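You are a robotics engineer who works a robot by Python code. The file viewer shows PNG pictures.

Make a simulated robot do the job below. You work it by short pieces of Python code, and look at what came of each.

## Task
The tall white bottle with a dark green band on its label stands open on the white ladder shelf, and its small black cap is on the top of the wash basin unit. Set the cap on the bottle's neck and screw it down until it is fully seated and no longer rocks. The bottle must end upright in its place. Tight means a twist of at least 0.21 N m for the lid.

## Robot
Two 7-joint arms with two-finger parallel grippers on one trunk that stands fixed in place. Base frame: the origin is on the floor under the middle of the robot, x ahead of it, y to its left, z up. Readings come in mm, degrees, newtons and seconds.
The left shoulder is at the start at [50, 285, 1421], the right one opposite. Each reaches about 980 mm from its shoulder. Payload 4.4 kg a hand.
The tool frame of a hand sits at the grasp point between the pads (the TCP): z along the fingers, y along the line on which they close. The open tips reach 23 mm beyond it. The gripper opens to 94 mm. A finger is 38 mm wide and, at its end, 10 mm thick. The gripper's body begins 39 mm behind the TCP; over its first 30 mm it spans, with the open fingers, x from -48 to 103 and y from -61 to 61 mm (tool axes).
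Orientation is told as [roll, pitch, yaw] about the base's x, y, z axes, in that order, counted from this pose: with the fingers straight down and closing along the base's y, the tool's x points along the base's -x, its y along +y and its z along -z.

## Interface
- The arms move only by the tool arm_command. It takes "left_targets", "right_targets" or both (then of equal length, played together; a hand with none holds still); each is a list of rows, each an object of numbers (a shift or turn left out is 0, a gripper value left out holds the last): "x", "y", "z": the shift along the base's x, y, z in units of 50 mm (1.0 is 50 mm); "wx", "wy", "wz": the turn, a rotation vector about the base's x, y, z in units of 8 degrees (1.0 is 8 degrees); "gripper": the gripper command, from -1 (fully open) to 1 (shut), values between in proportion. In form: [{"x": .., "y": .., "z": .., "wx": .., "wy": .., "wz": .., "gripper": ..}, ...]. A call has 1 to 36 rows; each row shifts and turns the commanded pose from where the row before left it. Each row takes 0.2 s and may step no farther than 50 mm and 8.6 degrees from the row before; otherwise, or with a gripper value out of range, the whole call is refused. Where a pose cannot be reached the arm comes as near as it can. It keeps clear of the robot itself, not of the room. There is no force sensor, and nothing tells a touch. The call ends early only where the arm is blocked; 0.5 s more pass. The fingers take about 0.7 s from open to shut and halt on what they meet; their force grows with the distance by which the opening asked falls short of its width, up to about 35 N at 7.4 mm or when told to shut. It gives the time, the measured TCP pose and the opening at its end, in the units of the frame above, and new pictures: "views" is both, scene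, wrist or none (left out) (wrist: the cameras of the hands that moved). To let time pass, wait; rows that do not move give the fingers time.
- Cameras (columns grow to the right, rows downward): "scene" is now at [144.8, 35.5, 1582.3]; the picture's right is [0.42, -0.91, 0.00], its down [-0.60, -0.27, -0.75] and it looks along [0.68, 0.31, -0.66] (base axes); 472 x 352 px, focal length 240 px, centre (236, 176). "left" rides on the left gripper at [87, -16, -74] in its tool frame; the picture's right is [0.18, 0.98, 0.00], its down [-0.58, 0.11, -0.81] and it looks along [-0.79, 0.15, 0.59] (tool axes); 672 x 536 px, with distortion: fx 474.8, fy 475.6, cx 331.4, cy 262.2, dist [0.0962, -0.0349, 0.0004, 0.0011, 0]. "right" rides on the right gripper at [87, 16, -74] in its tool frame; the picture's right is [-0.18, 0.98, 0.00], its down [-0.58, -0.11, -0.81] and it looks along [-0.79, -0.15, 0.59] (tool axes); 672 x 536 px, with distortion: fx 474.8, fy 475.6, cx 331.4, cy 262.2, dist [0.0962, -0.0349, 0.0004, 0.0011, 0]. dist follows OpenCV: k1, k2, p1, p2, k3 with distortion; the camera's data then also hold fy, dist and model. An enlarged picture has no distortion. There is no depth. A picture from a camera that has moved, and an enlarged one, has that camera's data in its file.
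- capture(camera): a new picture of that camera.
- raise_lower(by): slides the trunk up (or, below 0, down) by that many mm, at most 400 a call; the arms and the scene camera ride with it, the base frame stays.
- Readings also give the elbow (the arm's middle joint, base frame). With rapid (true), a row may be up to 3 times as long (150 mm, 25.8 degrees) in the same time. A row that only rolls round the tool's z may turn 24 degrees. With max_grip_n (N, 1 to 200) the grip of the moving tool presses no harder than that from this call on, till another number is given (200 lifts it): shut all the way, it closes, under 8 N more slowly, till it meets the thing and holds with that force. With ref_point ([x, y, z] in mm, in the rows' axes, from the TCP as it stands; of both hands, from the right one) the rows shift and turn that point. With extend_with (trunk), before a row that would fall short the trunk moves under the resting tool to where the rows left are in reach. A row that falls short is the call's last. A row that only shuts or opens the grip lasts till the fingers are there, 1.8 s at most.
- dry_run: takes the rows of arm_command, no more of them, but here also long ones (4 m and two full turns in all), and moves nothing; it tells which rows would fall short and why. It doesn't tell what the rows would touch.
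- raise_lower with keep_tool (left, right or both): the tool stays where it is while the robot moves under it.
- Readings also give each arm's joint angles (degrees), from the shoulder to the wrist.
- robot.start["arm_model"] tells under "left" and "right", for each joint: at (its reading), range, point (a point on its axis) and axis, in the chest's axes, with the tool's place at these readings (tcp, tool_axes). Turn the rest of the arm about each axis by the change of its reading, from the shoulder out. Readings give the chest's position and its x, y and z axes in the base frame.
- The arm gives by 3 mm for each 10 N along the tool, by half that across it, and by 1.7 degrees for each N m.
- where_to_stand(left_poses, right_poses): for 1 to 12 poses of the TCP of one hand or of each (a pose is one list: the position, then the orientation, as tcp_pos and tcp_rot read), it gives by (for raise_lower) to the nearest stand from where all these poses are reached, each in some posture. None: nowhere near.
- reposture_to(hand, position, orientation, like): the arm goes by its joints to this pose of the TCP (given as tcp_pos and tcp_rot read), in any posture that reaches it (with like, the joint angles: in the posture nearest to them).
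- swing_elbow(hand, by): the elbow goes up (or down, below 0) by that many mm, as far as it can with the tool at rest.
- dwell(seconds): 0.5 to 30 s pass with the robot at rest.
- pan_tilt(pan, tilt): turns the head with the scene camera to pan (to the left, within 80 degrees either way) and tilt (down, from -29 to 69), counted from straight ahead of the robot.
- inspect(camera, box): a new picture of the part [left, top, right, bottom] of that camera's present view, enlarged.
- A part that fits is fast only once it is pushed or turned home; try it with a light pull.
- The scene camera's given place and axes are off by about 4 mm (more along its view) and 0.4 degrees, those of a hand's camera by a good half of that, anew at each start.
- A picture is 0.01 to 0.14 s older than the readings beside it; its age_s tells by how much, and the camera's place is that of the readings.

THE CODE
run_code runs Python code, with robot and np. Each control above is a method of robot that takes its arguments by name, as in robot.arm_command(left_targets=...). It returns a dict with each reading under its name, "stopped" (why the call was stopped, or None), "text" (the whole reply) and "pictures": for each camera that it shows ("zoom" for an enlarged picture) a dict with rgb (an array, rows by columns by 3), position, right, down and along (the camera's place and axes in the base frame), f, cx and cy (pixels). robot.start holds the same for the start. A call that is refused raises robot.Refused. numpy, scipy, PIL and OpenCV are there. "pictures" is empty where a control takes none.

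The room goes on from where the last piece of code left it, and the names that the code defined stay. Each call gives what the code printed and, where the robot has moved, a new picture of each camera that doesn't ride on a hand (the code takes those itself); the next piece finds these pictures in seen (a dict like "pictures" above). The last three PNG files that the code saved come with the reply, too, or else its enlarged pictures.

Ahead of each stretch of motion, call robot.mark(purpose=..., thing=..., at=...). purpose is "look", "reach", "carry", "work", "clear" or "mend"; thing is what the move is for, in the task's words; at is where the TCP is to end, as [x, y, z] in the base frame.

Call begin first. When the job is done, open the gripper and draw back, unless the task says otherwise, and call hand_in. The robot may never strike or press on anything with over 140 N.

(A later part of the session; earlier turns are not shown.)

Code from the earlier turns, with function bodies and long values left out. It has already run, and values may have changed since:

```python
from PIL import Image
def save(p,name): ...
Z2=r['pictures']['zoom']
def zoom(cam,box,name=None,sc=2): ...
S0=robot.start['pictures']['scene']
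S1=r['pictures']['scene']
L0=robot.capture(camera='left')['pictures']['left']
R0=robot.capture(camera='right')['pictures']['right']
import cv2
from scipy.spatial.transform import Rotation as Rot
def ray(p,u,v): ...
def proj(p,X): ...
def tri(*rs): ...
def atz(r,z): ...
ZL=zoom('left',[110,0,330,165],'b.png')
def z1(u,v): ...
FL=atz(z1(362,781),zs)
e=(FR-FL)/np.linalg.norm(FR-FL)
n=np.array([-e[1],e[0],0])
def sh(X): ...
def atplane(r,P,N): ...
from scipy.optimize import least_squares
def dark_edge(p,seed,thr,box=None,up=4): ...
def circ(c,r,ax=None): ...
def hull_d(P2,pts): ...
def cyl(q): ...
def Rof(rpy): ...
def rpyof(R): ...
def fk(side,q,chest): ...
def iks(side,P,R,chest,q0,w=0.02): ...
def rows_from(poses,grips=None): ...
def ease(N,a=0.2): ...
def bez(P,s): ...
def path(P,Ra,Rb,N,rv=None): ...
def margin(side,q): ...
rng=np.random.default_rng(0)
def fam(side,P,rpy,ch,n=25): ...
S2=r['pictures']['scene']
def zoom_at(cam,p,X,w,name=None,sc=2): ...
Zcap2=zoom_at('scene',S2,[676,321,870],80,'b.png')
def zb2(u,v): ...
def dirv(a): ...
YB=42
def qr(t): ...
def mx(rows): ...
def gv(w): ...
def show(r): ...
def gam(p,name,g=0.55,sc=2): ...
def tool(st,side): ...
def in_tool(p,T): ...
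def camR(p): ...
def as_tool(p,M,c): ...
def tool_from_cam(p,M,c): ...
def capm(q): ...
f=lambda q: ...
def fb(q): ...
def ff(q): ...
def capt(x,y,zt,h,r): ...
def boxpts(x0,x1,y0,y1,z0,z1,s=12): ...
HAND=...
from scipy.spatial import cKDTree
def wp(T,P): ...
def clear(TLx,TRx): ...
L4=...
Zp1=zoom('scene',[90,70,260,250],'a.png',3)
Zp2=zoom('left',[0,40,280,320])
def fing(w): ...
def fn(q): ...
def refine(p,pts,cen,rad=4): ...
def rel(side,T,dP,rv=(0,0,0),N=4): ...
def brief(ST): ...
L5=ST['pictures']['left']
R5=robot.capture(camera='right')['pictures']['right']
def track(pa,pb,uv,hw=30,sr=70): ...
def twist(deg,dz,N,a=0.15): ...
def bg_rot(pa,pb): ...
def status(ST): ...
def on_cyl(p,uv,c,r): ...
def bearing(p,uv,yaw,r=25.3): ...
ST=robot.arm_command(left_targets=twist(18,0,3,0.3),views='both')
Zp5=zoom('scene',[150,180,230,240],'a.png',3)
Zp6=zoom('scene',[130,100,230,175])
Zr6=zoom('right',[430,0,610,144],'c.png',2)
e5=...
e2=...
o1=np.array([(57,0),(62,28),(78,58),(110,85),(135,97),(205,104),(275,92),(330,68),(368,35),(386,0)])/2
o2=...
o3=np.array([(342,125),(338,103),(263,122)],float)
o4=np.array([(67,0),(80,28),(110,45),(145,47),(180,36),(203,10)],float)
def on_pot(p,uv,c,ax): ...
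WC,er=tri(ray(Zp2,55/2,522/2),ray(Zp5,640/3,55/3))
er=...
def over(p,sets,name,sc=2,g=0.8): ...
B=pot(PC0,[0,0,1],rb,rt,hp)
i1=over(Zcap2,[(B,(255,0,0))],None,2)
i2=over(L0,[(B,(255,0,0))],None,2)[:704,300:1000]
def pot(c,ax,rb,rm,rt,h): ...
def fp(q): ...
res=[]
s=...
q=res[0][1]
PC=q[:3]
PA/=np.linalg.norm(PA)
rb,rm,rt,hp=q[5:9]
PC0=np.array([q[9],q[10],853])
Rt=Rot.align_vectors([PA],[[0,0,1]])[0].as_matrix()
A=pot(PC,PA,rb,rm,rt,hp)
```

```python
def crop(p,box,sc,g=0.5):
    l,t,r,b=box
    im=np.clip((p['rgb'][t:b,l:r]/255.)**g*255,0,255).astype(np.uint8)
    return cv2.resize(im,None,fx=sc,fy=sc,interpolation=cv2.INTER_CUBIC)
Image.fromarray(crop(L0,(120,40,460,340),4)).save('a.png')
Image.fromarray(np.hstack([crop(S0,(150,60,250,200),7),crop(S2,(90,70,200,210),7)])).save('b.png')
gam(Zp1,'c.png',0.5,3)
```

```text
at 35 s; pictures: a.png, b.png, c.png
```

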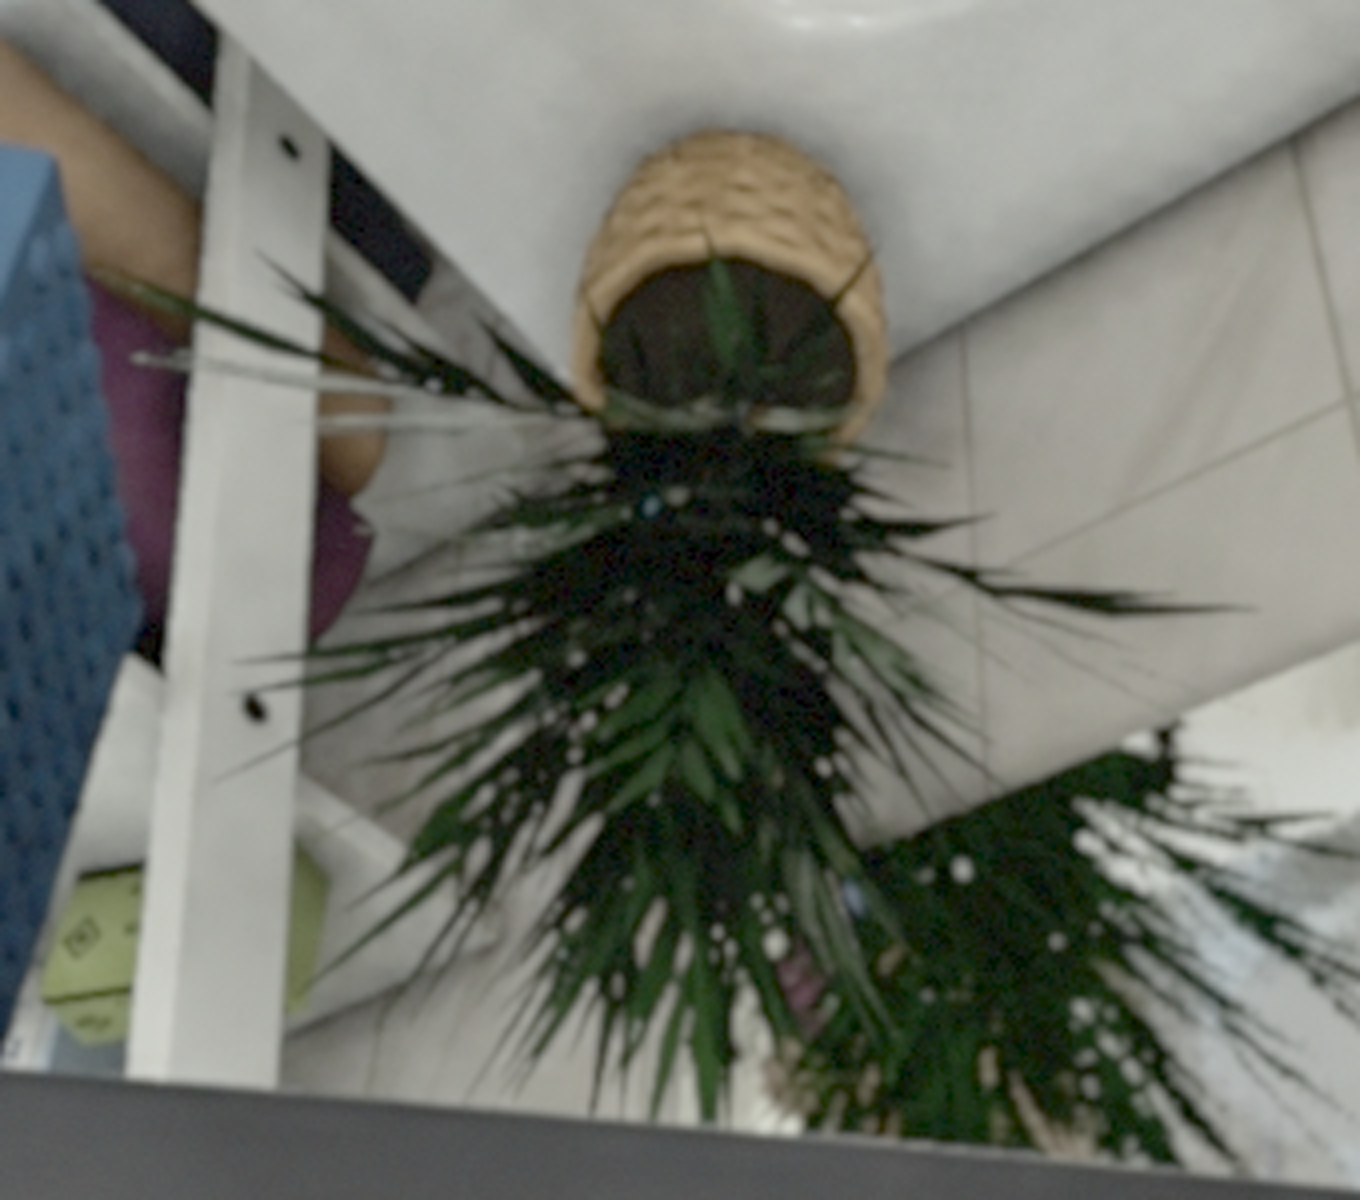

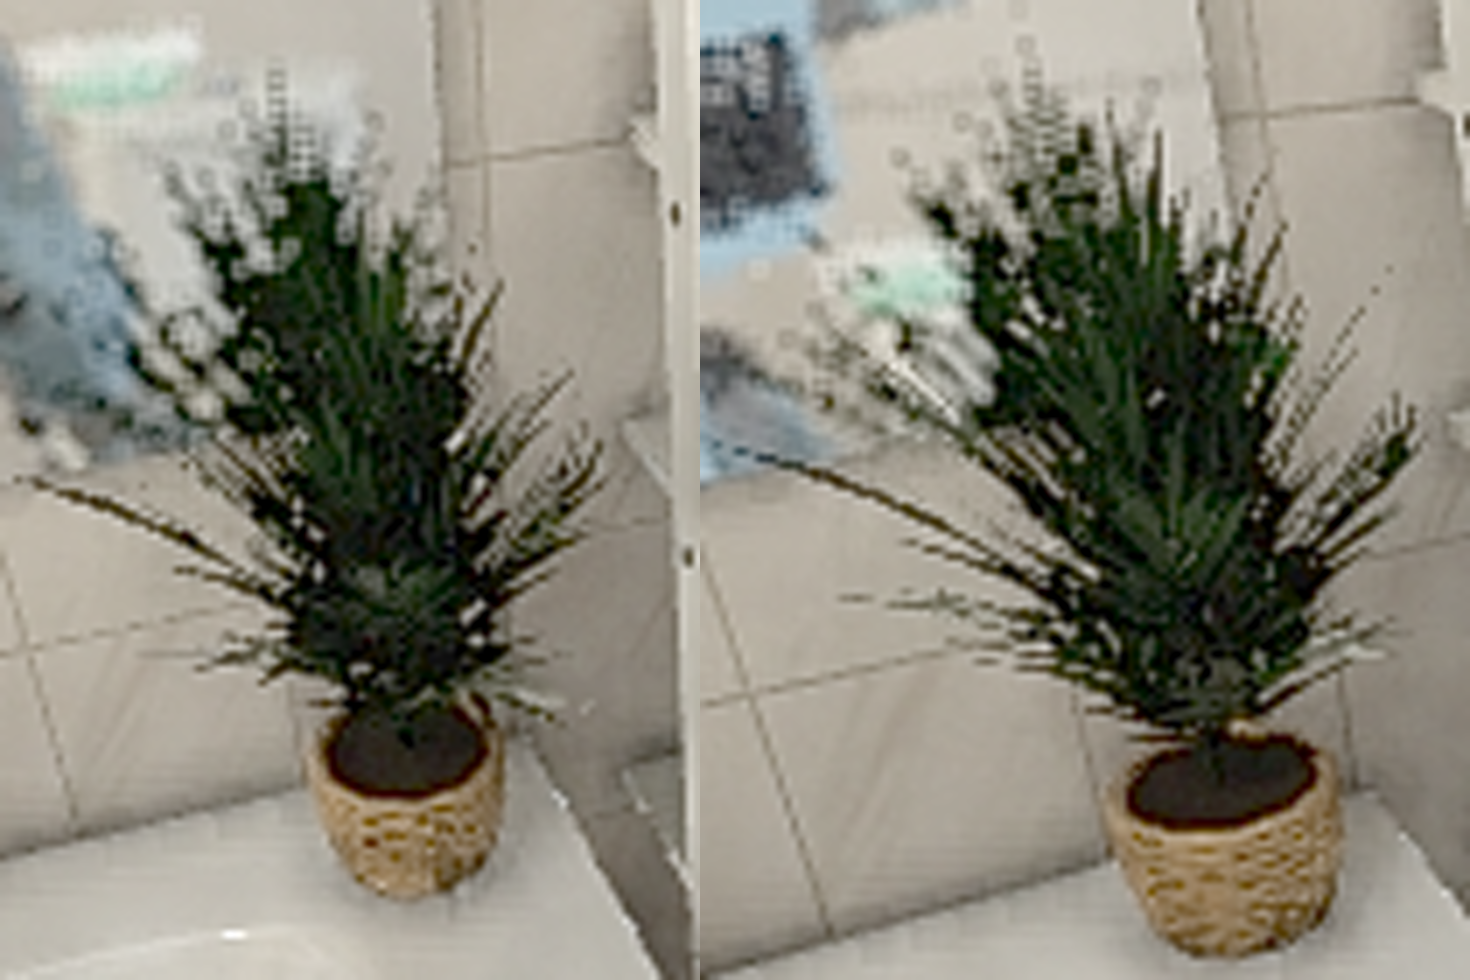

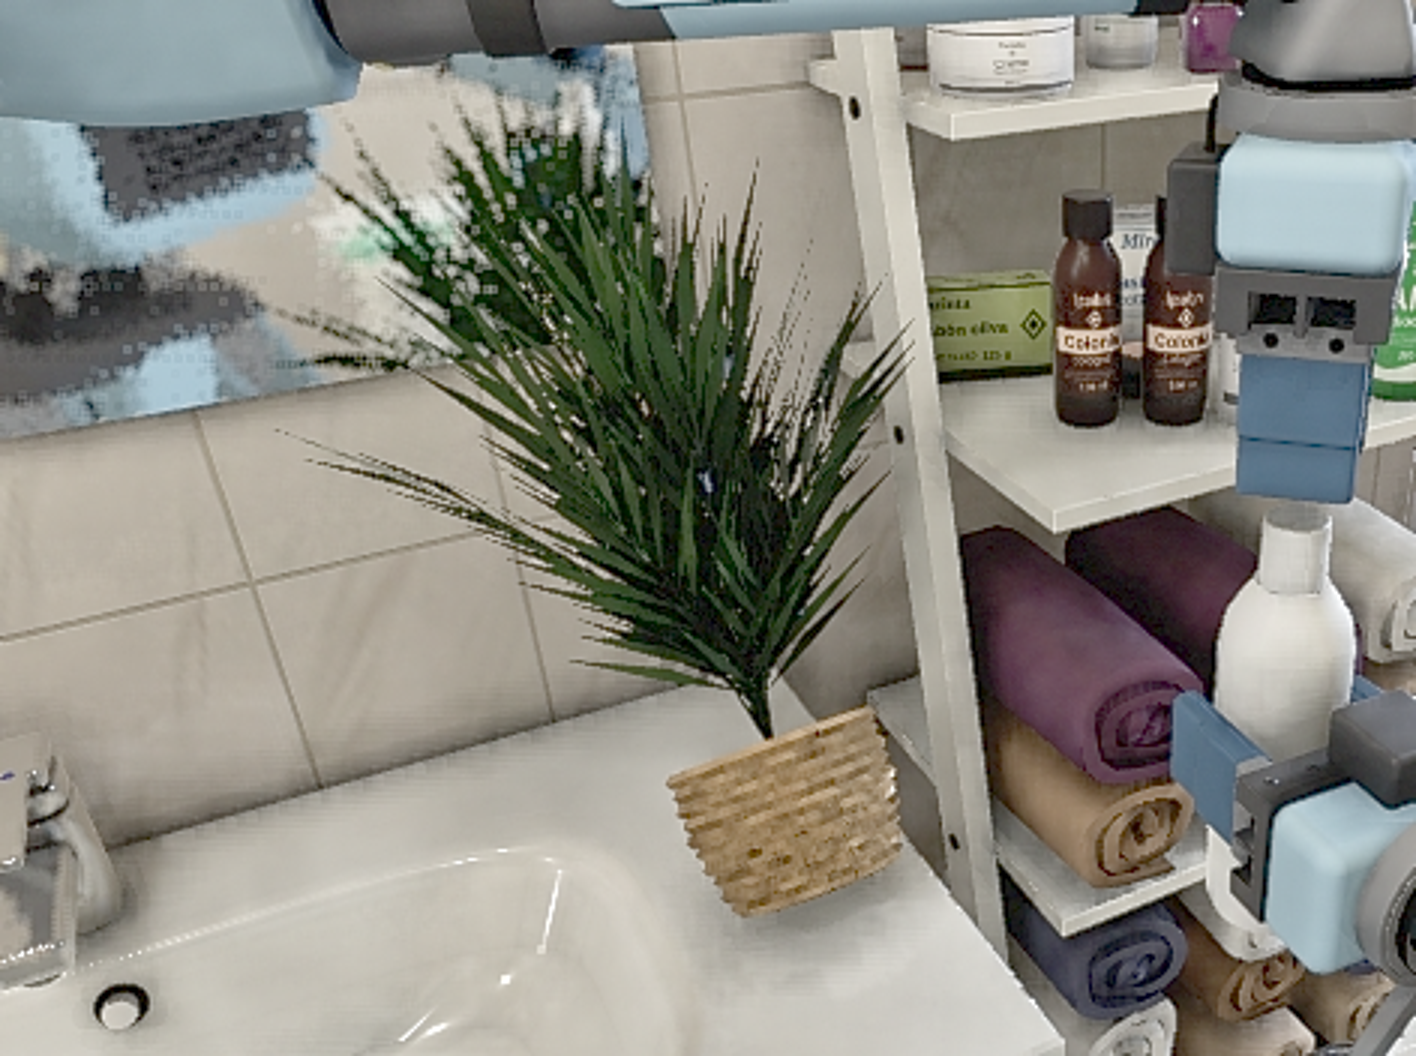

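```python
Rz=lambda a:Rot.from_euler('z',a,degrees=True).as_matrix()
Rnow=Rt@Rz(13)
def mask(p,dil,thr):
    a=p['rgb'].astype(float);g=a.mean(2);bgd=cv2.medianBlur(p['rgb'],1).astype(float)
    bg=cv2.dilate(g.astype(np.float32),np.ones((7,7)))
    m=((g<thr)|(g<0.72*bg)).astype(np.uint8)
    return cv2.dilate(m,np.ones((dil,dil),np.uint8))
G=np.stack(np.meshgrid(np.arange(-270,270,4.),np.arange(-270,270,4.),np.arange(90,480,4.),indexing='ij'),-1).reshape(-1,3)
keep=np.ones(len(G),bool)
for p,Rm,c,dil,thr in[(S0,np.eye(3),PC0,2,45),(S2,np.eye(3),PC0,2,45),(L0,np.eye(3),PC0,5,45),(S1,np.eye(3),PC0,2,45),(Zp1,Rnow,PC,7,45),(L4,Rnow,PC,11,45),(R5,Rnow,PC,13,45),(R0,np.eye(3),PC0,5,45)]:
    idx=np.where(keep)[0];X=G[idx]@Rm.T+c;m=mask(p,dil,thr)
    if p is L4 or p is R5 or p is L0 or p is R0:
        m[300:]=1
        if p is L4: m[:,150:]=1
        if p is R5: m[:,:450]=1;m[85:,445:580]=1
        if p is R0: m[65:,510:]=1
        if p is L0: m[:,:150]=1
    uv=proj(p,X);front=((X-p['position'])@p['along'])>0.55*np.linalg.norm(X-p['position'],axis=1)
    ins=front&(uv[:,0]>=0)&(uv[:,0]<m.shape[1])&(uv[:,1]>=0)&(uv[:,1]<m.shape[0])
    ok=np.ones(len(idx),bool);ok[ins]=m[uv[ins,1].astype(int),uv[ins,0].astype(int)]>0
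    keep[idx[~ok]]=False
V=G[keep];Vo=V+PC0;V=V[(Vo-FL)@n<297];Vn=V@Rnow.T+PC;V=V[(Vn-FL)@n<300];print(len(V))
print('front right tip',tri(ray(L0,139,108),ray(S0,230.7,162.9)),tri(ray(L0,152,129),ray(S2,90+690/7,70+652/7)))
for X in([731,245,1204],[745,262,1219]): print('A,B in original pose',Rnow.T@(np.array(X)-PC)+PC0)
def plot(sets,name):
    im=np.full((700,1400,3),255,np.uint8)
    for k in range(-500,400,100):
        cv2.line(im,(k+500,0),(k+500,700),(220,220,220));cv2.line(im,(0,350-k),(700,350-k),(220,220,220));cv2.line(im,(k+1050,0),(k+1050,700),(220,220,220)) if k>-400 else None
    for z in range(800,1500,100): cv2.line(im,(700,1500-z),(1400,1500-z),(220,220,220))
    cv2.line(im,(0,350-292),(700,350-292),(0,0,0));cv2.rectangle(im,(500,350),(700,350-292),(0,0,0));cv2.rectangle(im,(0,350+131),(430,350-292),(120,120,120));cv2.circle(im,(528,325),25,(0,0,0));cv2.rectangle(im,(478,350-130),(500,350-175),(0,0,0),-1)
    cv2.line(im,(1050-131,1500-853),(1050+292,1500-853),(0,0,0));cv2.line(im,(1050+292,0),(1050+292,700),(0,0,0));cv2.line(im,(1050,1500-1081),(1050+292,1500-1081),(0,0,0))
    for X,col in sets:
        ee=(X-FL)@e;nn=(X-FL)@n
        for a,b,z in zip(ee,nn,X[:,2]):
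            if -500<a<195: cv2.circle(im,(int(a+500),int(350-b)),1,col,-1)
            if nn.size and b>-345: cv2.circle(im,(int(b+1050),int(1500-z)),1,col,-1)
    Image.fromarray(im).save(name)
POT=pot(np.zeros(3),[0,0,1],rb,rm,rt,hp)
plot([(V+PC0,(0,140,0)),(POT+PC0,(200,120,0))],'a.png');plot([(V@Rnow.T+PC,(0,140,0)),(POT@Rnow.T+PC,(200,120,0))],'b.png')
```

```text
271992
front right tip (array([ 681.93,  299.58, 1115.95]), [1.6, 1.6]) (array([ 715.01,  307.87, 1094.83]), [9.3, 9.3])
A,B in original pose [ 693.15  292.8  1091.54]
A,B in original pose [ 700.42  298.2  1116.6 ]
at 35 s; pictures: a.png, b.png
```

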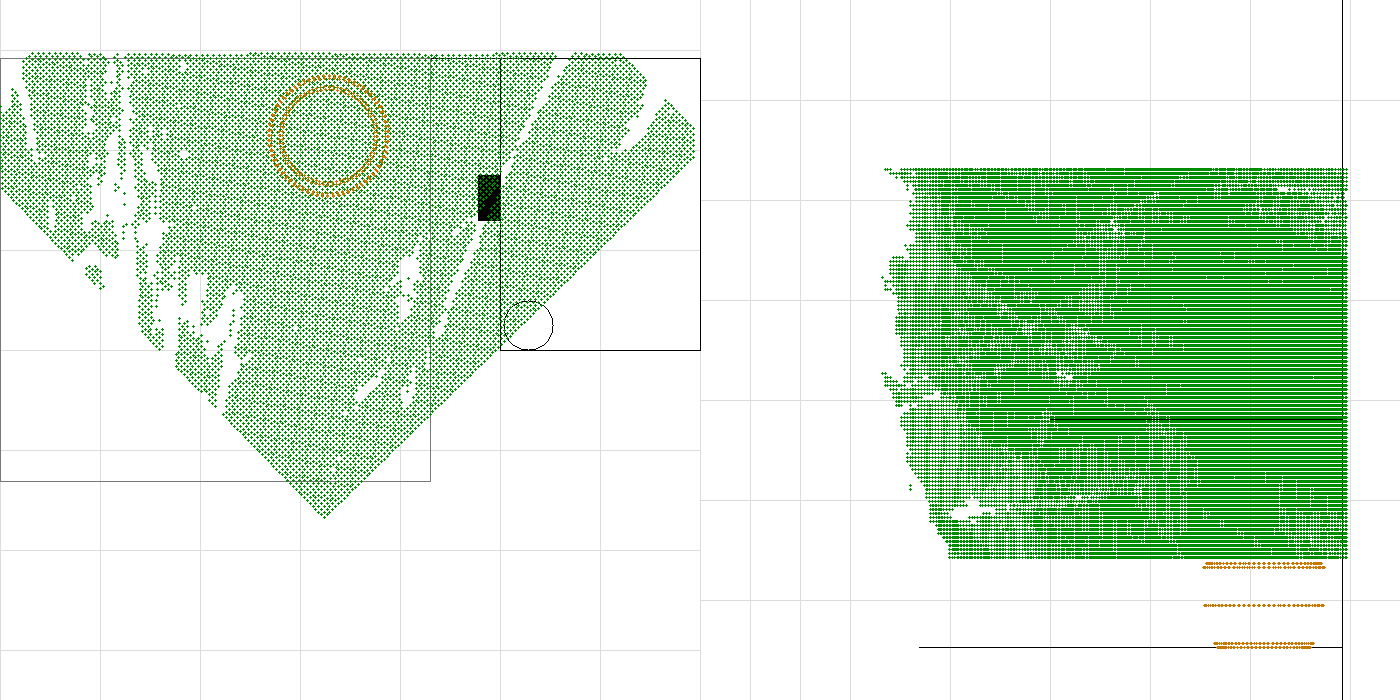

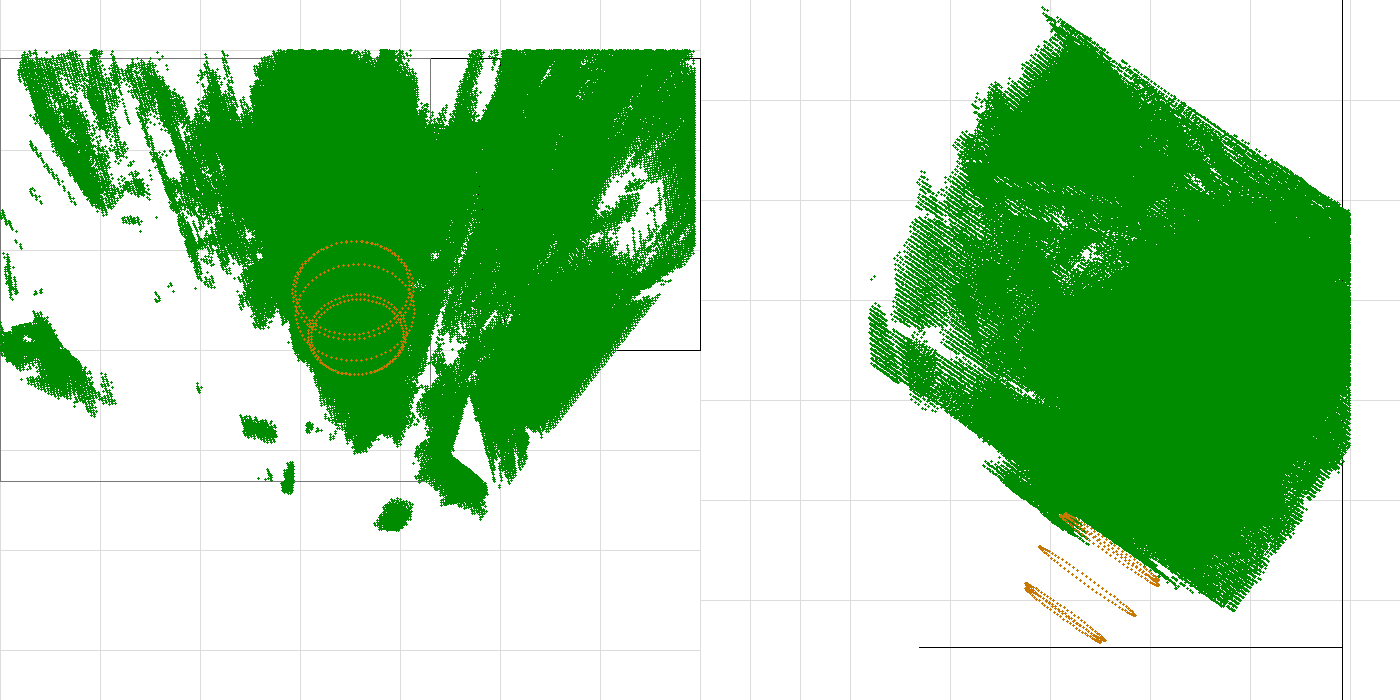

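```python
from matplotlib.path import Path as MP
```

```text
Traceback (most recent call last):
  File "code46", line 2, in <module>
    from matplotlib.path import Path as MP
ModuleNotFoundError: No module named 'matplotlib'
at 35 s; pictures: none, as the robot has not moved
```

```python
def polymask(p,pts,dil):
    m=np.zeros(p['rgb'].shape[:2],np.uint8);cv2.fillPoly(m,[np.round(np.array(pts)*8).astype(np.int32)],1,shift=3)
    return cv2.dilate(m,np.ones((dil,dil),np.uint8))
pS0=np.array([(405,745),(320,710),(260,683),(140,655),(175,570),(20,478),(190,455),(225,330),(290,220),(380,180),(470,240),(505,280),(575,370),(605,450),(590,530),(560,570),(560,660),(590,710),(555,725),(430,735)])/7+[150,60]
pS2=np.array([(515,770),(430,740),(390,710),(275,662),(135,597),(205,540),(35,450),(190,365),(290,230),(410,100),(465,125),(570,175),(690,270),(720,420),(690,510),(700,630),(685,658),(560,720)])/7+[90,70]
pL0=np.array([(710,225),(870,255),(950,465),(1255,608),(1200,705),(1020,800),(900,1050),(720,1130),(590,1115),(465,1100),(310,985),(215,780),(130,358),(85,270),(258,250),(590,280)])/4+[120,40]
pZ1=np.array([(768,738),(570,660),(305,460),(275,430),(380,278),(440,140),(620,100),(757,158),(815,240),(882,283),(915,322),(893,468),(868,580),(780,680)])/3
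pZ2=np.array([(640,565),(530,655),(217,658),(200,711),(100,764),(45,787),(0,835),(0,1076),(700,1076),(690,850),(612,690)])/2
pR6=np.array([(0,0),(0,640),(143,630),(385,735),(778,497),(1120,225),(1115,0)])/2
mZ2=polymask(Zp2,pZ2,15);mZ2[:,365:]=1;mZ2[420:,310:]=1;mZ2[495:]=1
mR=polymask(Zr6,pR6,25)
keep=np.ones(len(G),bool)
for p,Rm,c,m,strict in[(S0,np.eye(3),PC0,polymask(S0,pS0,3),1),(S2,np.eye(3),PC0,polymask(S2,pS2,3),1),(L0,np.eye(3),PC0,polymask(L0,pL0,7),1),(Zp1,Rnow,PC,polymask(Zp1,pZ1,9),1),(Zp2,Rnow,PC,mZ2,0),(Zr6,Rnow,PC,mR,0)]:
    idx=np.where(keep)[0];X=G[idx]@Rm.T+c;uv=proj(p,X)
    ins=(uv[:,0]>=0)&(uv[:,0]<m.shape[1])&(uv[:,1]>=0)&(uv[:,1]<m.shape[0])
    ok=np.ones(len(idx),bool)*(not strict);ok[ins]=m[uv[ins,1].astype(int),uv[ins,0].astype(int)]>0
    keep[idx[~ok]]=False
V=G[keep];V=V[(V+PC0-FL)@n<297];V=V[(V@Rnow.T+PC-FL)@n<300];print(len(V))
plot([(V+PC0,(0,140,0)),(POT+PC0,(200,120,0))],'a.png');plot([(V@Rnow.T+PC,(0,140,0)),(POT@Rnow.T+PC,(200,120,0))],'b.png')
```

```text
193248
at 35 s; pictures: a.png, b.png
```

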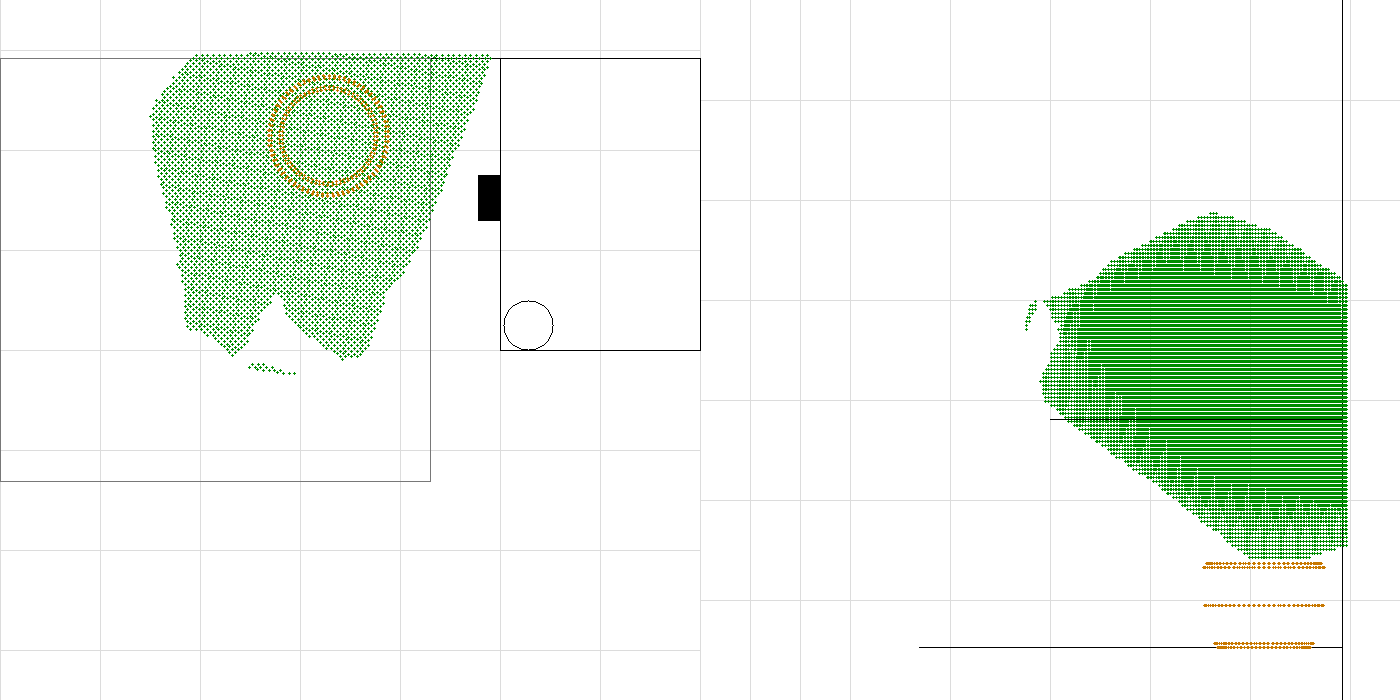

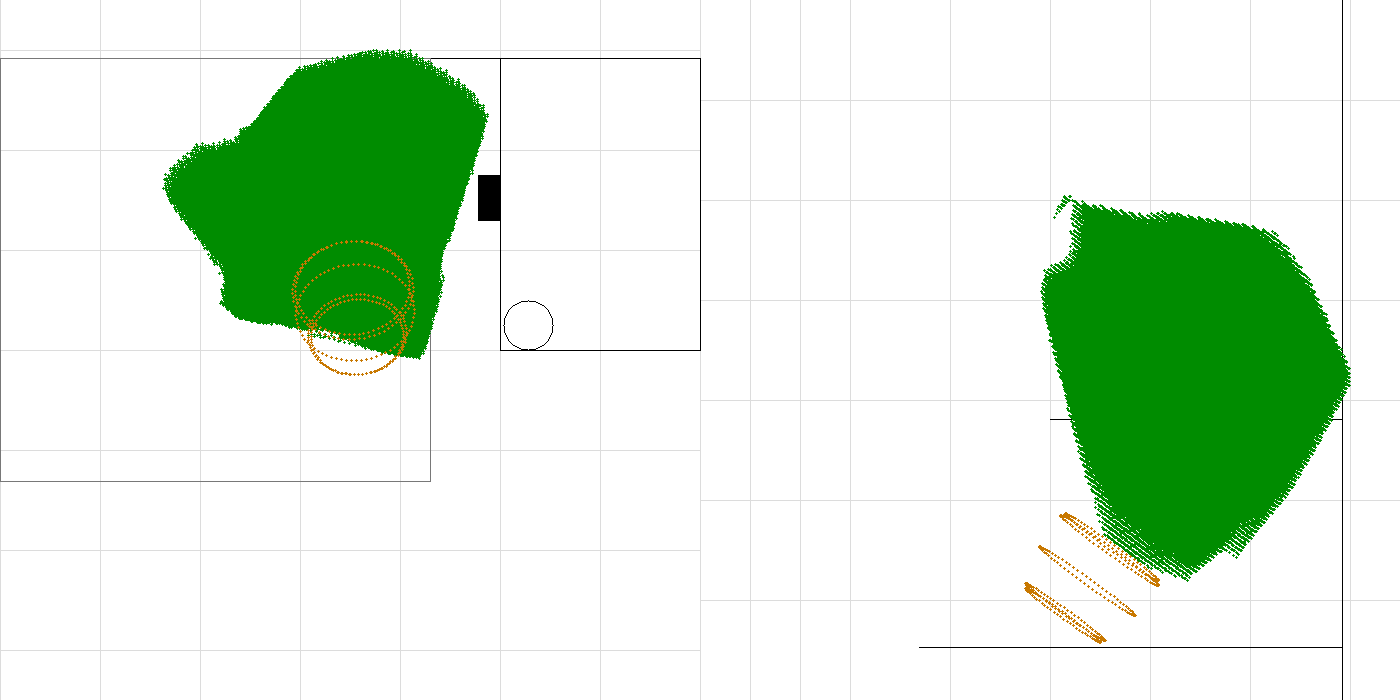

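```python
def potframe(tilt,az):
    # columns: u (toward the wall, in the pot's bottom plane), v (left), a (axis)
    return Rz(az)@Rot.from_euler('y',tilt,degrees=True).as_matrix()
def handR(F,cam='right'):
    z=F[:,0];x=-F[:,1] if cam=='right' else F[:,1]
    return np.stack([x,np.cross(z,x),z],1)
def hand_at(c,F,rr=55,hh=43,cam='right'): return (c-rr*F[:,0]+hh*F[:,2],handR(F,cam))
def W3(e_,n_,z): return np.array([*(FL+e*e_+n*n_)[:2],z])
F0=potframe(35.9,51.2)
F1=potframe(12,40);c1=W3(-172,128,853+47*np.sin(np.radians(12))+1)
F2=potframe(12,44);c2=W3(-171,212,853+10)
qn=np.array(ST['left_joint angles']);ch=np.array([0.5,0,1220.])
for cam in('right','left'):
    for sw in (0,1):
        q=qn.copy()
        if cam=='left': q[6]+=180
        print(cam,sw)
        for T in (hand_at(PC,F0,130,43,cam),hand_at(PC,F0,55,43,cam),hand_at(c1,F1,55,43,cam),hand_at(c2,F2,70,43,cam),hand_at(c2,F2,220,43,cam)):
            q0=q.copy()
            if sw: q0[:3]=[60,38,-68]
            q,er=iks('left',T[0],T[1],ch,q0);pts=fk('left',q,ch)[2]
            print('  ',T[0].round(),q.round(),round(er,1),'elbow',pts[3].round(),'wrist',pts[5].round(),sh(pts[5]).round())
```

```text
right 0
   [653. 249. 996.] [  96.   31. -115.  101.   46.  -98. -143.] 0.0 elbow [ 420.  484. 1247.] wrist [ 570.  147. 1091.] [-122. -197. 1091.]
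   [691. 297. 952.] [  93.   32. -118.   94.   42.  -90. -146.] 0.0 elbow [ 414.  495. 1227.] wrist [ 608.  195. 1047.] [-128. -137. 1047.]
   [728. 386. 917.] [  91.   35. -131.   88.   13.  -84. -140.] 0.0 elbow [ 405.  512. 1212.] wrist [606. 284. 951.] [-192.  -74.  951.]
   [779. 433. 920.] [  89.   33. -130.   76.   16.  -77. -142.] 0.0 elbow [ 409.  503. 1203.] wrist [665. 323. 953.] [-177.   -6.  953.]
   [673. 331. 951.] [  93.   33. -129.   99.   18.  -98. -139.] 0.0 elbow [ 410.  502. 1227.] wrist [559. 221. 984.] [-182. -153.  984.]
right 1
   [653. 249. 996.] [  82.   34.  -98.  101.   34. -106. -153.] 0.0 elbow [ 406.  504. 1170.] wrist [ 570.  147. 1091.] [-122. -197. 1091.]
   [691. 297. 952.] [  66.   36.  -81.   94.   19. -102. -166.] 0.0 elbow [ 373.  517. 1081.] wrist [ 608.  195. 1047.] [-128. -137. 1047.]
   [728. 386. 917.] [  60.   42.  -84.   88.  -11.  -84. -166.] 0.0 elbow [ 331.  554. 1060.] wrist [606. 284. 951.] [-192.  -74.  951.]
   [779. 433. 920.] [  57.   39.  -74.   76.  -13.  -78. -171.] 0.0 elbow [ 337.  535. 1040.] wrist [665. 323. 953.] [-177.   -6.  953.]
   [673. 331. 951.] [  55.   40.  -77.   99.  -14.  -99. -172.] 0.0 elbow [ 326.  543. 1034.] wrist [559. 221. 984.] [-182. -153.  984.]
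left 0
   [653. 249. 996.] [  96.   31. -115.  101.   46.  -98.   37.] 0.0 elbow [ 420.  484. 1247.] wrist [ 570.  147. 1091.] [-122. -197. 1091.]
   [691. 297. 952.] [  93.   32. -118.   94.   42.  -90.   34.] 0.0 elbow [ 414.  495. 1227.] wrist [ 608.  195. 1047.] [-128. -137. 1047.]
   [728. 386. 917.] [  91.   35. -131.   88.   13.  -84.   40.] 0.0 elbow [ 405.  512. 1212.] wrist [606. 284. 951.] [-192.  -74.  951.]
   [779. 433. 920.] [  89.   33. -130.   76.   16.  -77.   38.] 0.0 elbow [ 409.  503. 1203.] wrist [665. 323. 953.] [-177.   -6.  953.]
   [673. 331. 951.] [  93.   33. -129.   99.   18.  -98.   41.] 0.0 elbow [ 410.  502. 1227.] wrist [559. 221. 984.] [-182. -153.  984.]
left 1
   [653. 249. 996.] [  82.   34.  -98.  101.   34. -106.   27.] 0.0 elbow [ 406.  504. 1170.] wrist [ 570.  147. 1091.] [-122. -197. 1091.]
   [691. 297. 952.] [  66.   36.  -81.   94.   19. -102.   14.] 0.0 elbow [ 373.  517. 1081.] wrist [ 608.  195. 1047.] [-128. -137. 1047.]
   [728. 386. 917.] [ 60.  42. -84.  88. -11. -84.  14.] 0.0 elbow [ 331.  554. 1060.] wrist [606. 284. 951.] [-192.  -74.  951.]
   [779. 433. 920.] [ 57.  39. -74.  76. -13. -78.   9.] 0.0 elbow [ 337.  535. 1040.] wrist [665. 323. 953.] [-177.   -6.  953.]
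   [673. 331. 951.] [ 53.  40. -73.  99. -16. -99.   6.] 0.0 elbow [ 320.  540. 1022.] wrist [559. 221. 984.] [-182. -153.  984.]
at 35 s; pictures: none, as the robot has not moved
```

```python
TL9=tool(ST,'left')
robot.mark(purpose='clear',thing='small black cap',at=[608,68,1237])
PL=[TL9]*2+path([TL9[0],TL9[0]+[0,0,35],TL9[0]+[-2,8,50]],TL9[1],TL9[1],4)
rows=rows_from(PL,[gv(60),gv(80),gv(94)]+[None]*3)
ST=robot.arm_command(left_targets=rows,views='both');ST10=ST
L10,R10=status(ST)
Zn9=zoom('scene',[240,135,320,195],'a.png',3);save(L10,'b.png')
print(ST['left_joint angles'],ST['left_elbow'])
```

```text
None t 37.3 L [607.6, 68.4, 1236.9] [-0.2, -0.3, 142.2] 94.0 j7 -150.3 | R [610.0, 59.4, 1089.6] 48.0
L cam [ 608.14   68.37 1235.33] [ -0.03  -0.29 142.25]
R cam [ 608.41   59.86 1089.99] [-0.21 -0.2   0.12] bg yaw [(0.23, 0.97), (0.39, 0.98), (0.03, 0.99), (0.04, 0.98)]
[100.1, 21.1, -79.9, 86.7, 98.9, -104.5, -150.3] [441.7, 417.0, 1297.8]
at 37 s; pictures: scene, a.png, b.png
```

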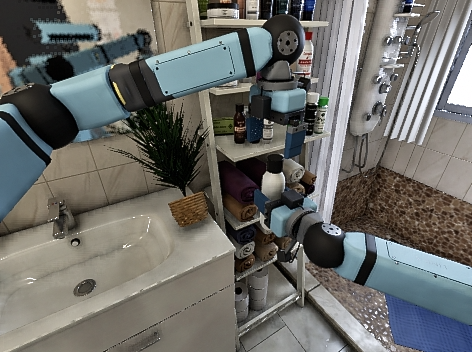

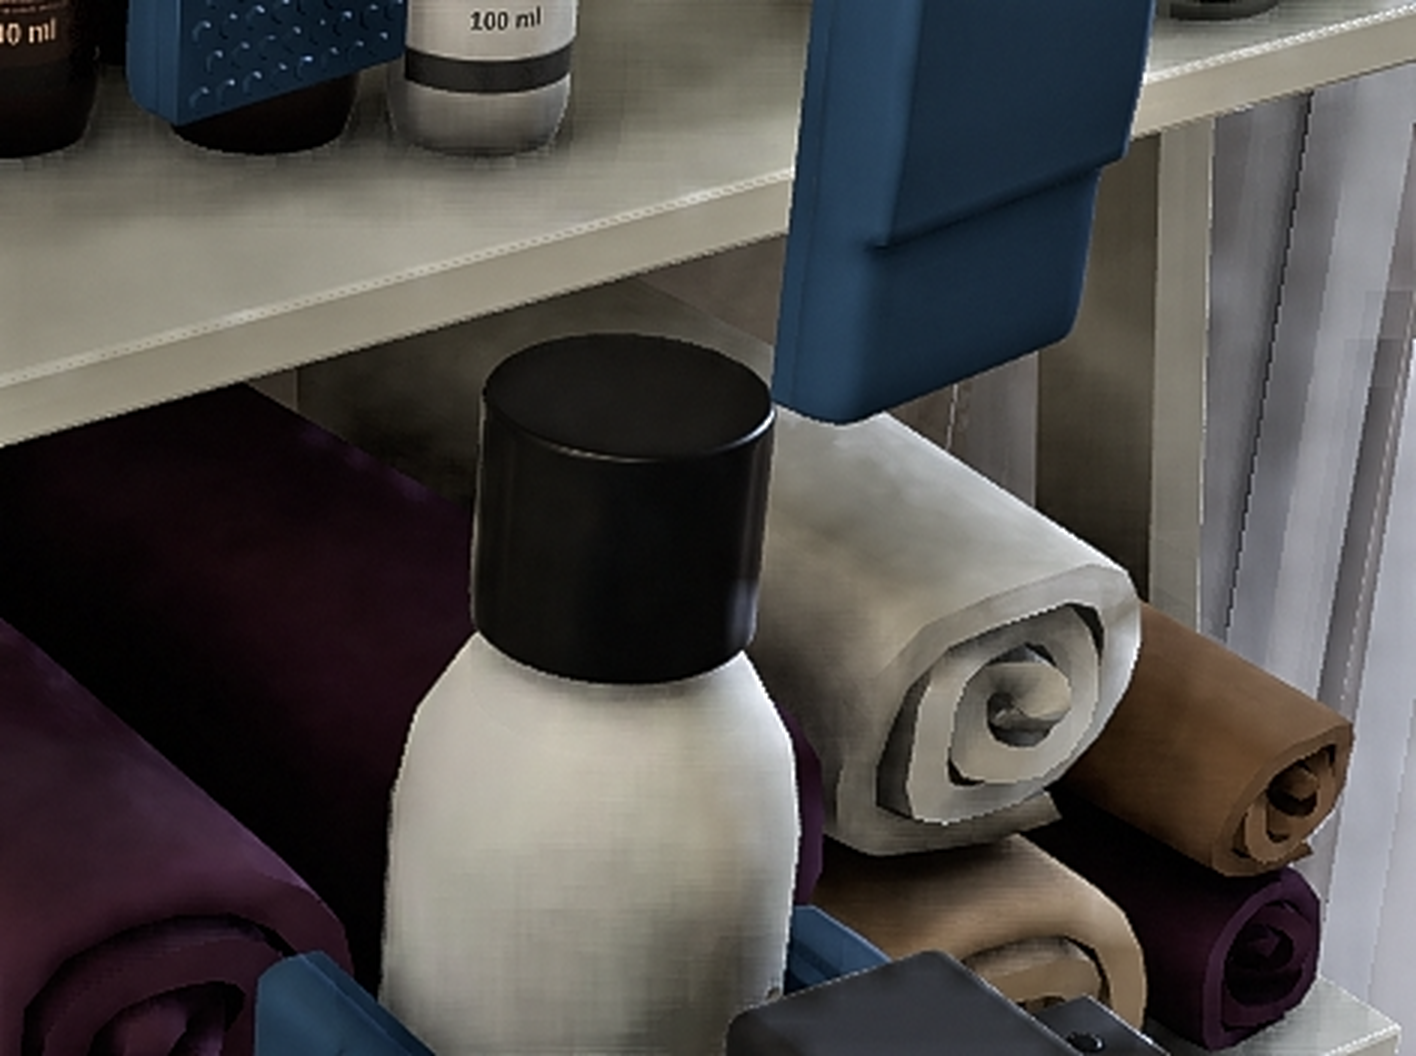

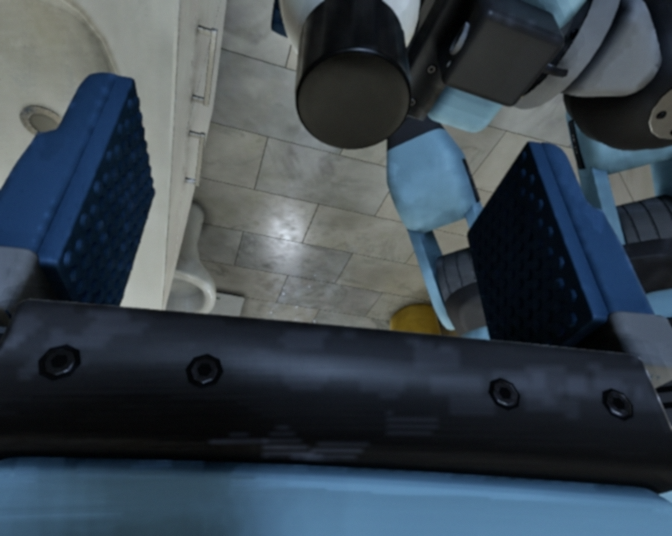

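```python
ZC=860
def fp(q):
    c=q[:3];ax=[q[3],q[4],1];rb,rm,rt,h=q[5:9];c0=np.array([q[9],q[10],ZC])
    A=pot(c,ax,rb,rm,rt,h);B=pot(c0,[0,0,1],rb,rm,rt,h)
    return np.r_[hull_d(proj(Zp5,A),e5)*.5,hull_d(proj(Zp2,A),e2)*.4,hull_d(proj(Zcap2,B),o1)*.4,hull_d(proj(ZL,B),o2)*.3,hull_d(proj(L0,B),o3)*1,hull_d(proj(Z2,B),o4)*.4,(A[:,2].min()-ZC)*.5]
s=least_squares(fp,[703,312,886,.45,.56,49,59,60,84,816,472]);q=s.x;print(q,np.std(s.fun))
PCb=q[:3];PAb=np.array([q[3],q[4],1]);PAb/=np.linalg.norm(PAb);PC0b=np.array([q[9],q[10],ZC]);print(sh(PC0b),sh(PCb),np.degrees(np.arccos(PAb[2])),np.degrees(np.arctan2(PAb[1],PAb[0])))
VT=cKDTree(V[::3])
def fol_d(X,Rm,c): return VT.query((X-c)@Rm)[0].min()
def arm_pts(q,side='left'):
    pts=fk(side,q,ch)[2];return np.array([pts[3]+(pts[5]-pts[3])*t for t in np.linspace(0,1,20)])
TL10=tool(ST,'left');TR10=tool(ST,'right')
WAIT=W3(100,-135,1180)
Tpre=hand_at(PC,F0,135,43)
N=20
PR=path([TR10[0],TR10[0]+[70,-25,0],WAIT+[-20,-10,-20],WAIT],TR10[1],Rof([0,-90,YB]),10);PR+=[PR[-1]]*(N-10)
PL=[TL10]*2+path([TL10[0],TL10[0]+[-30,110,0],Tpre[0]-70*Tpre[1][:,2],Tpre[0]],TL10[1],Tpre[1],N-2)
q=np.array(ST['left_joint angles'])
for a,b in zip(PL,PR):
    q,er=iks('left',a[0],a[1],ch,q)
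    print(a[0].round(),b[0].round(),'hands',round(clear(a,b)),'hand-foliage',round(fol_d(wp(a,HAND),Rnow,PC)),'arm-foliage',round(fol_d(arm_pts(q),Rnow,PC)-52),q.round())
rl=rows_from(PL);rr=rows_from(PR);print(mx(rl),mx(rr))
print(robot.dry_run(left_targets=rl,right_targets=rr)['text'])
c1=W3(-172,132,ZC+47*np.sin(np.radians(12))+1)
Fp=potframe(30,44)
ex=[hand_at(PC,F0,55,43),hand_at(c1,F1,55,43),hand_at(c1,F1,100,43),(W3(-171,140,ZC+36),handR(Fp)),(W3(-171,-60,ZC+100),handR(Fp))]
print(robot.dry_run(left_targets=rows_from(PL+ex),right_targets=rows_from(PR+[PR[-1]]*5))['text'])
```

```text
[701.34 311.39 886.48   0.46   0.55  50.1   59.05  59.55  84.01 818.31
 474.4 ] 1.1341852644544133
[-173.44  209.95  860.  ] [-143.16   11.61  886.48] 35.64084954056083 50.19069930710695
[ 608.   68. 1237.] [ 610.   59. 1090.] hands 25 hand-foliage 175 arm-foliage 122 [ 100.   21.  -80.   87.   99. -105. -150.]
[ 608.   68. 1237.] [ 619.   56. 1090.] hands 25 hand-foliage 175 arm-foliage 122 [ 100.   21.  -80.   87.   99. -105. -150.]
[ 608.   68. 1237.] [ 638.   50. 1093.] hands 23 hand-foliage 175 arm-foliage 122 [ 100.   21.  -80.   87.   99. -105. -150.]
[ 606.   74. 1237.] [ 658.   45. 1099.] hands 34 hand-foliage 172 arm-foliage 122 [ 101.   22.  -80.   87.   99. -105. -150.]
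[ 603.   86. 1235.] [ 679.   40. 1108.] hands 52 hand-foliage 167 arm-foliage 123 [ 101.   23.  -81.   89.   98. -106. -150.]
[ 600.  102. 1230.] [ 698.   37. 1119.] hands 45 hand-foliage 156 arm-foliage 124 [ 101.   25.  -82.   92.   96. -106. -150.]
[ 597.  120. 1220.] [ 717.   34. 1132.] hands 48 hand-foliage 142 arm-foliage 125 [ 102.   27.  -83.   95.   93. -106. -150.]
[ 597.  136. 1206.] [ 735.   33. 1146.] hands 42 hand-foliage 131 arm-foliage 126 [ 101.   29.  -85.   97.   90. -106. -151.]
[ 597.  149. 1190.] [ 752.   33. 1160.] hands 20 hand-foliage 123 arm-foliage 125 [ 101.   30.  -87.  100.   86. -106. -151.]
[ 598.  161. 1173.] [ 767.   34. 1174.] hands 16 hand-foliage 114 arm-foliage 125 [ 101.   31.  -89.  101.   83. -105. -151.]
[ 601.  171. 1155.] [ 773.   37. 1180.] hands 22 hand-foliage 107 arm-foliage 124 [ 100.   32.  -91.  103.   79. -105. -150.]
[ 604.  181. 1136.] [ 773.   37. 1180.] hands 25 hand-foliage 103 arm-foliage 122 [ 100.   33.  -93.  104.   75. -104. -150.]
[ 607.  189. 1118.] [ 773.   37. 1180.] hands 28 hand-foliage 100 arm-foliage 122 [  99.   33.  -96.  105.   71. -104. -149.]
[ 611.  197. 1099.] [ 773.   37. 1180.] hands 30 hand-foliage 96 arm-foliage 121 [  98.   33.  -98.  105.   67. -103. -149.]
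[ 616.  205. 1080.] [ 773.   37. 1180.] hands 33 hand-foliage 93 arm-foliage 122 [  97.   33. -101.  106.   63. -103. -148.]
[ 622.  212. 1061.] [ 773.   37. 1180.] hands 39 hand-foliage 89 arm-foliage 122 [  97.   33. -103.  105.   59. -102. -147.]
[ 628.  220. 1043.] [ 773.   37. 1180.] hands 46 hand-foliage 84 arm-foliage 121 [  96.   32. -106.  105.   54. -102. -146.]
[ 635.  228. 1025.] [ 773.   37. 1180.] hands 55 hand-foliage 79 arm-foliage 120 [  95.   32. -108.  104.   50. -101. -146.]
[ 642.  236. 1011.] [ 773.   37. 1180.] hands 57 hand-foliage 72 arm-foliage 118 [  94.   32. -110.  103.   47. -101. -145.]
[ 647.  243. 1003.] [ 773.   37. 1180.] hands 60 hand-foliage 67 arm-foliage 117 [  94.   31. -112.  102.   45. -101. -145.]
[650. 246. 999.] [ 773.   37. 1180.] hands 63 hand-foliage 64 arm-foliage 116 [  94.   31. -112.  101.   44. -100. -145.]
(np.float64(20.88858747180265), np.float64(3.500777339893703)) (np.float64(22.550005539146156), np.float64(0.03288867914832511))
every row is in reach
every row is in reach
at 37 s; pictures: scene
```

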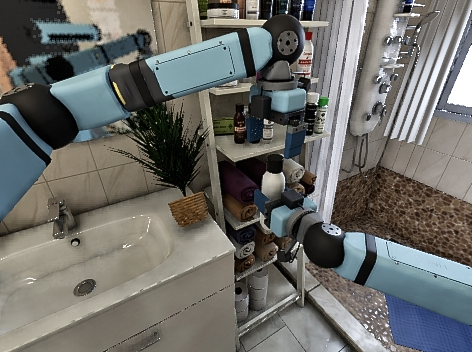

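```python
WAIT=W3(135,-140,1178);N=22
PR=path([TR10[0],TR10[0]+[70,-45,0],WAIT+[-20,-10,-20],WAIT],TR10[1],Rof([0,-90,YB]),10);PR+=[PR[-1]]*(N-10)
PL=[TL10]*4+path([TL10[0],TL10[0]+[-30,110,0],Tpre[0]-70*Tpre[1][:,2],Tpre[0]],TL10[1],Tpre[1],N-4)
cl=[round(clear(a,b)) for a,b in zip(PL,PR)];print(cl)
rl=rows_from(PL);rr=rows_from(PR);print(mx(rl),mx(rr))
d=robot.dry_run(left_targets=rl,right_targets=rr);print(d['text'])
if 'every row is in reach' in d['text'] and min(cl[4:])>35:
    robot.mark(purpose='mend',thing='potted plant that my arm tipped',at=[float(a) for a in Tpre[0]])
    ST=robot.arm_command(left_targets=rl,right_targets=rr,views='both');ST11=ST;print(ST['text'])
    L11=ST['pictures']['left'];save(L11,'a.png')
    Zp7=zoom('scene',[150,180,230,240],'b.png',3)
    over(L11,[(pot(PCb,PAb,50,59,59.5,84),(255,0,0))],'c.png',2,0.7)
```

```text
[25, 25, 24, 38, 54, 52, 60, 61, 59, 43, 46, 52, 56, 59, 63, 65, 67, 73, 79, 87, 91, 95, 97]
(np.float64(20.88858747180265), np.float64(3.500777339893703)) (np.float64(25.357819632570926), np.float64(0.03288867914832511))
every row is in reach
time: 42.2
left_tcp_pos: [650.8, 246.4, 998.0]
left_tcp_rot: [-54.2, -0.2, 141.1]
left_grip_width: 94.0
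left_joint angles: [96.6, 29.9, -116.6, 101.2, 46.7, -98.2, -142.8]
left_elbow: [419.7, 478.8, 1254.7]
right_tcp_pos: [793.3, 8.4, 1178.3]
right_tcp_rot: [-109.4, -89.9, 151.6]
right_grip_width: 48.0
right_joint angles: [82.0, 22.5, -83.6, 80.5, -0.8, -15.4, 82.5]
right_elbow: [437.1, -427.3, 1164.6]
left joints allow a turn about the tool's z of: [40.0, -360.0]
right joints allow a turn about the tool's z of: [200.0, -350.0]
trunk travel left (down, up): [-300.0, 263.0]
chest position: [1.0, -0.5, 1220.1]
chest axes: [[1.0, 0.0, -0.0004], [0.0, 1.0, 0.0001], [0.0004, -0.0001, 1.0]]
head pan, tilt: [15.0, 30.0]
at 42 s; pictures: scene, a.png, b.png, c.png
```

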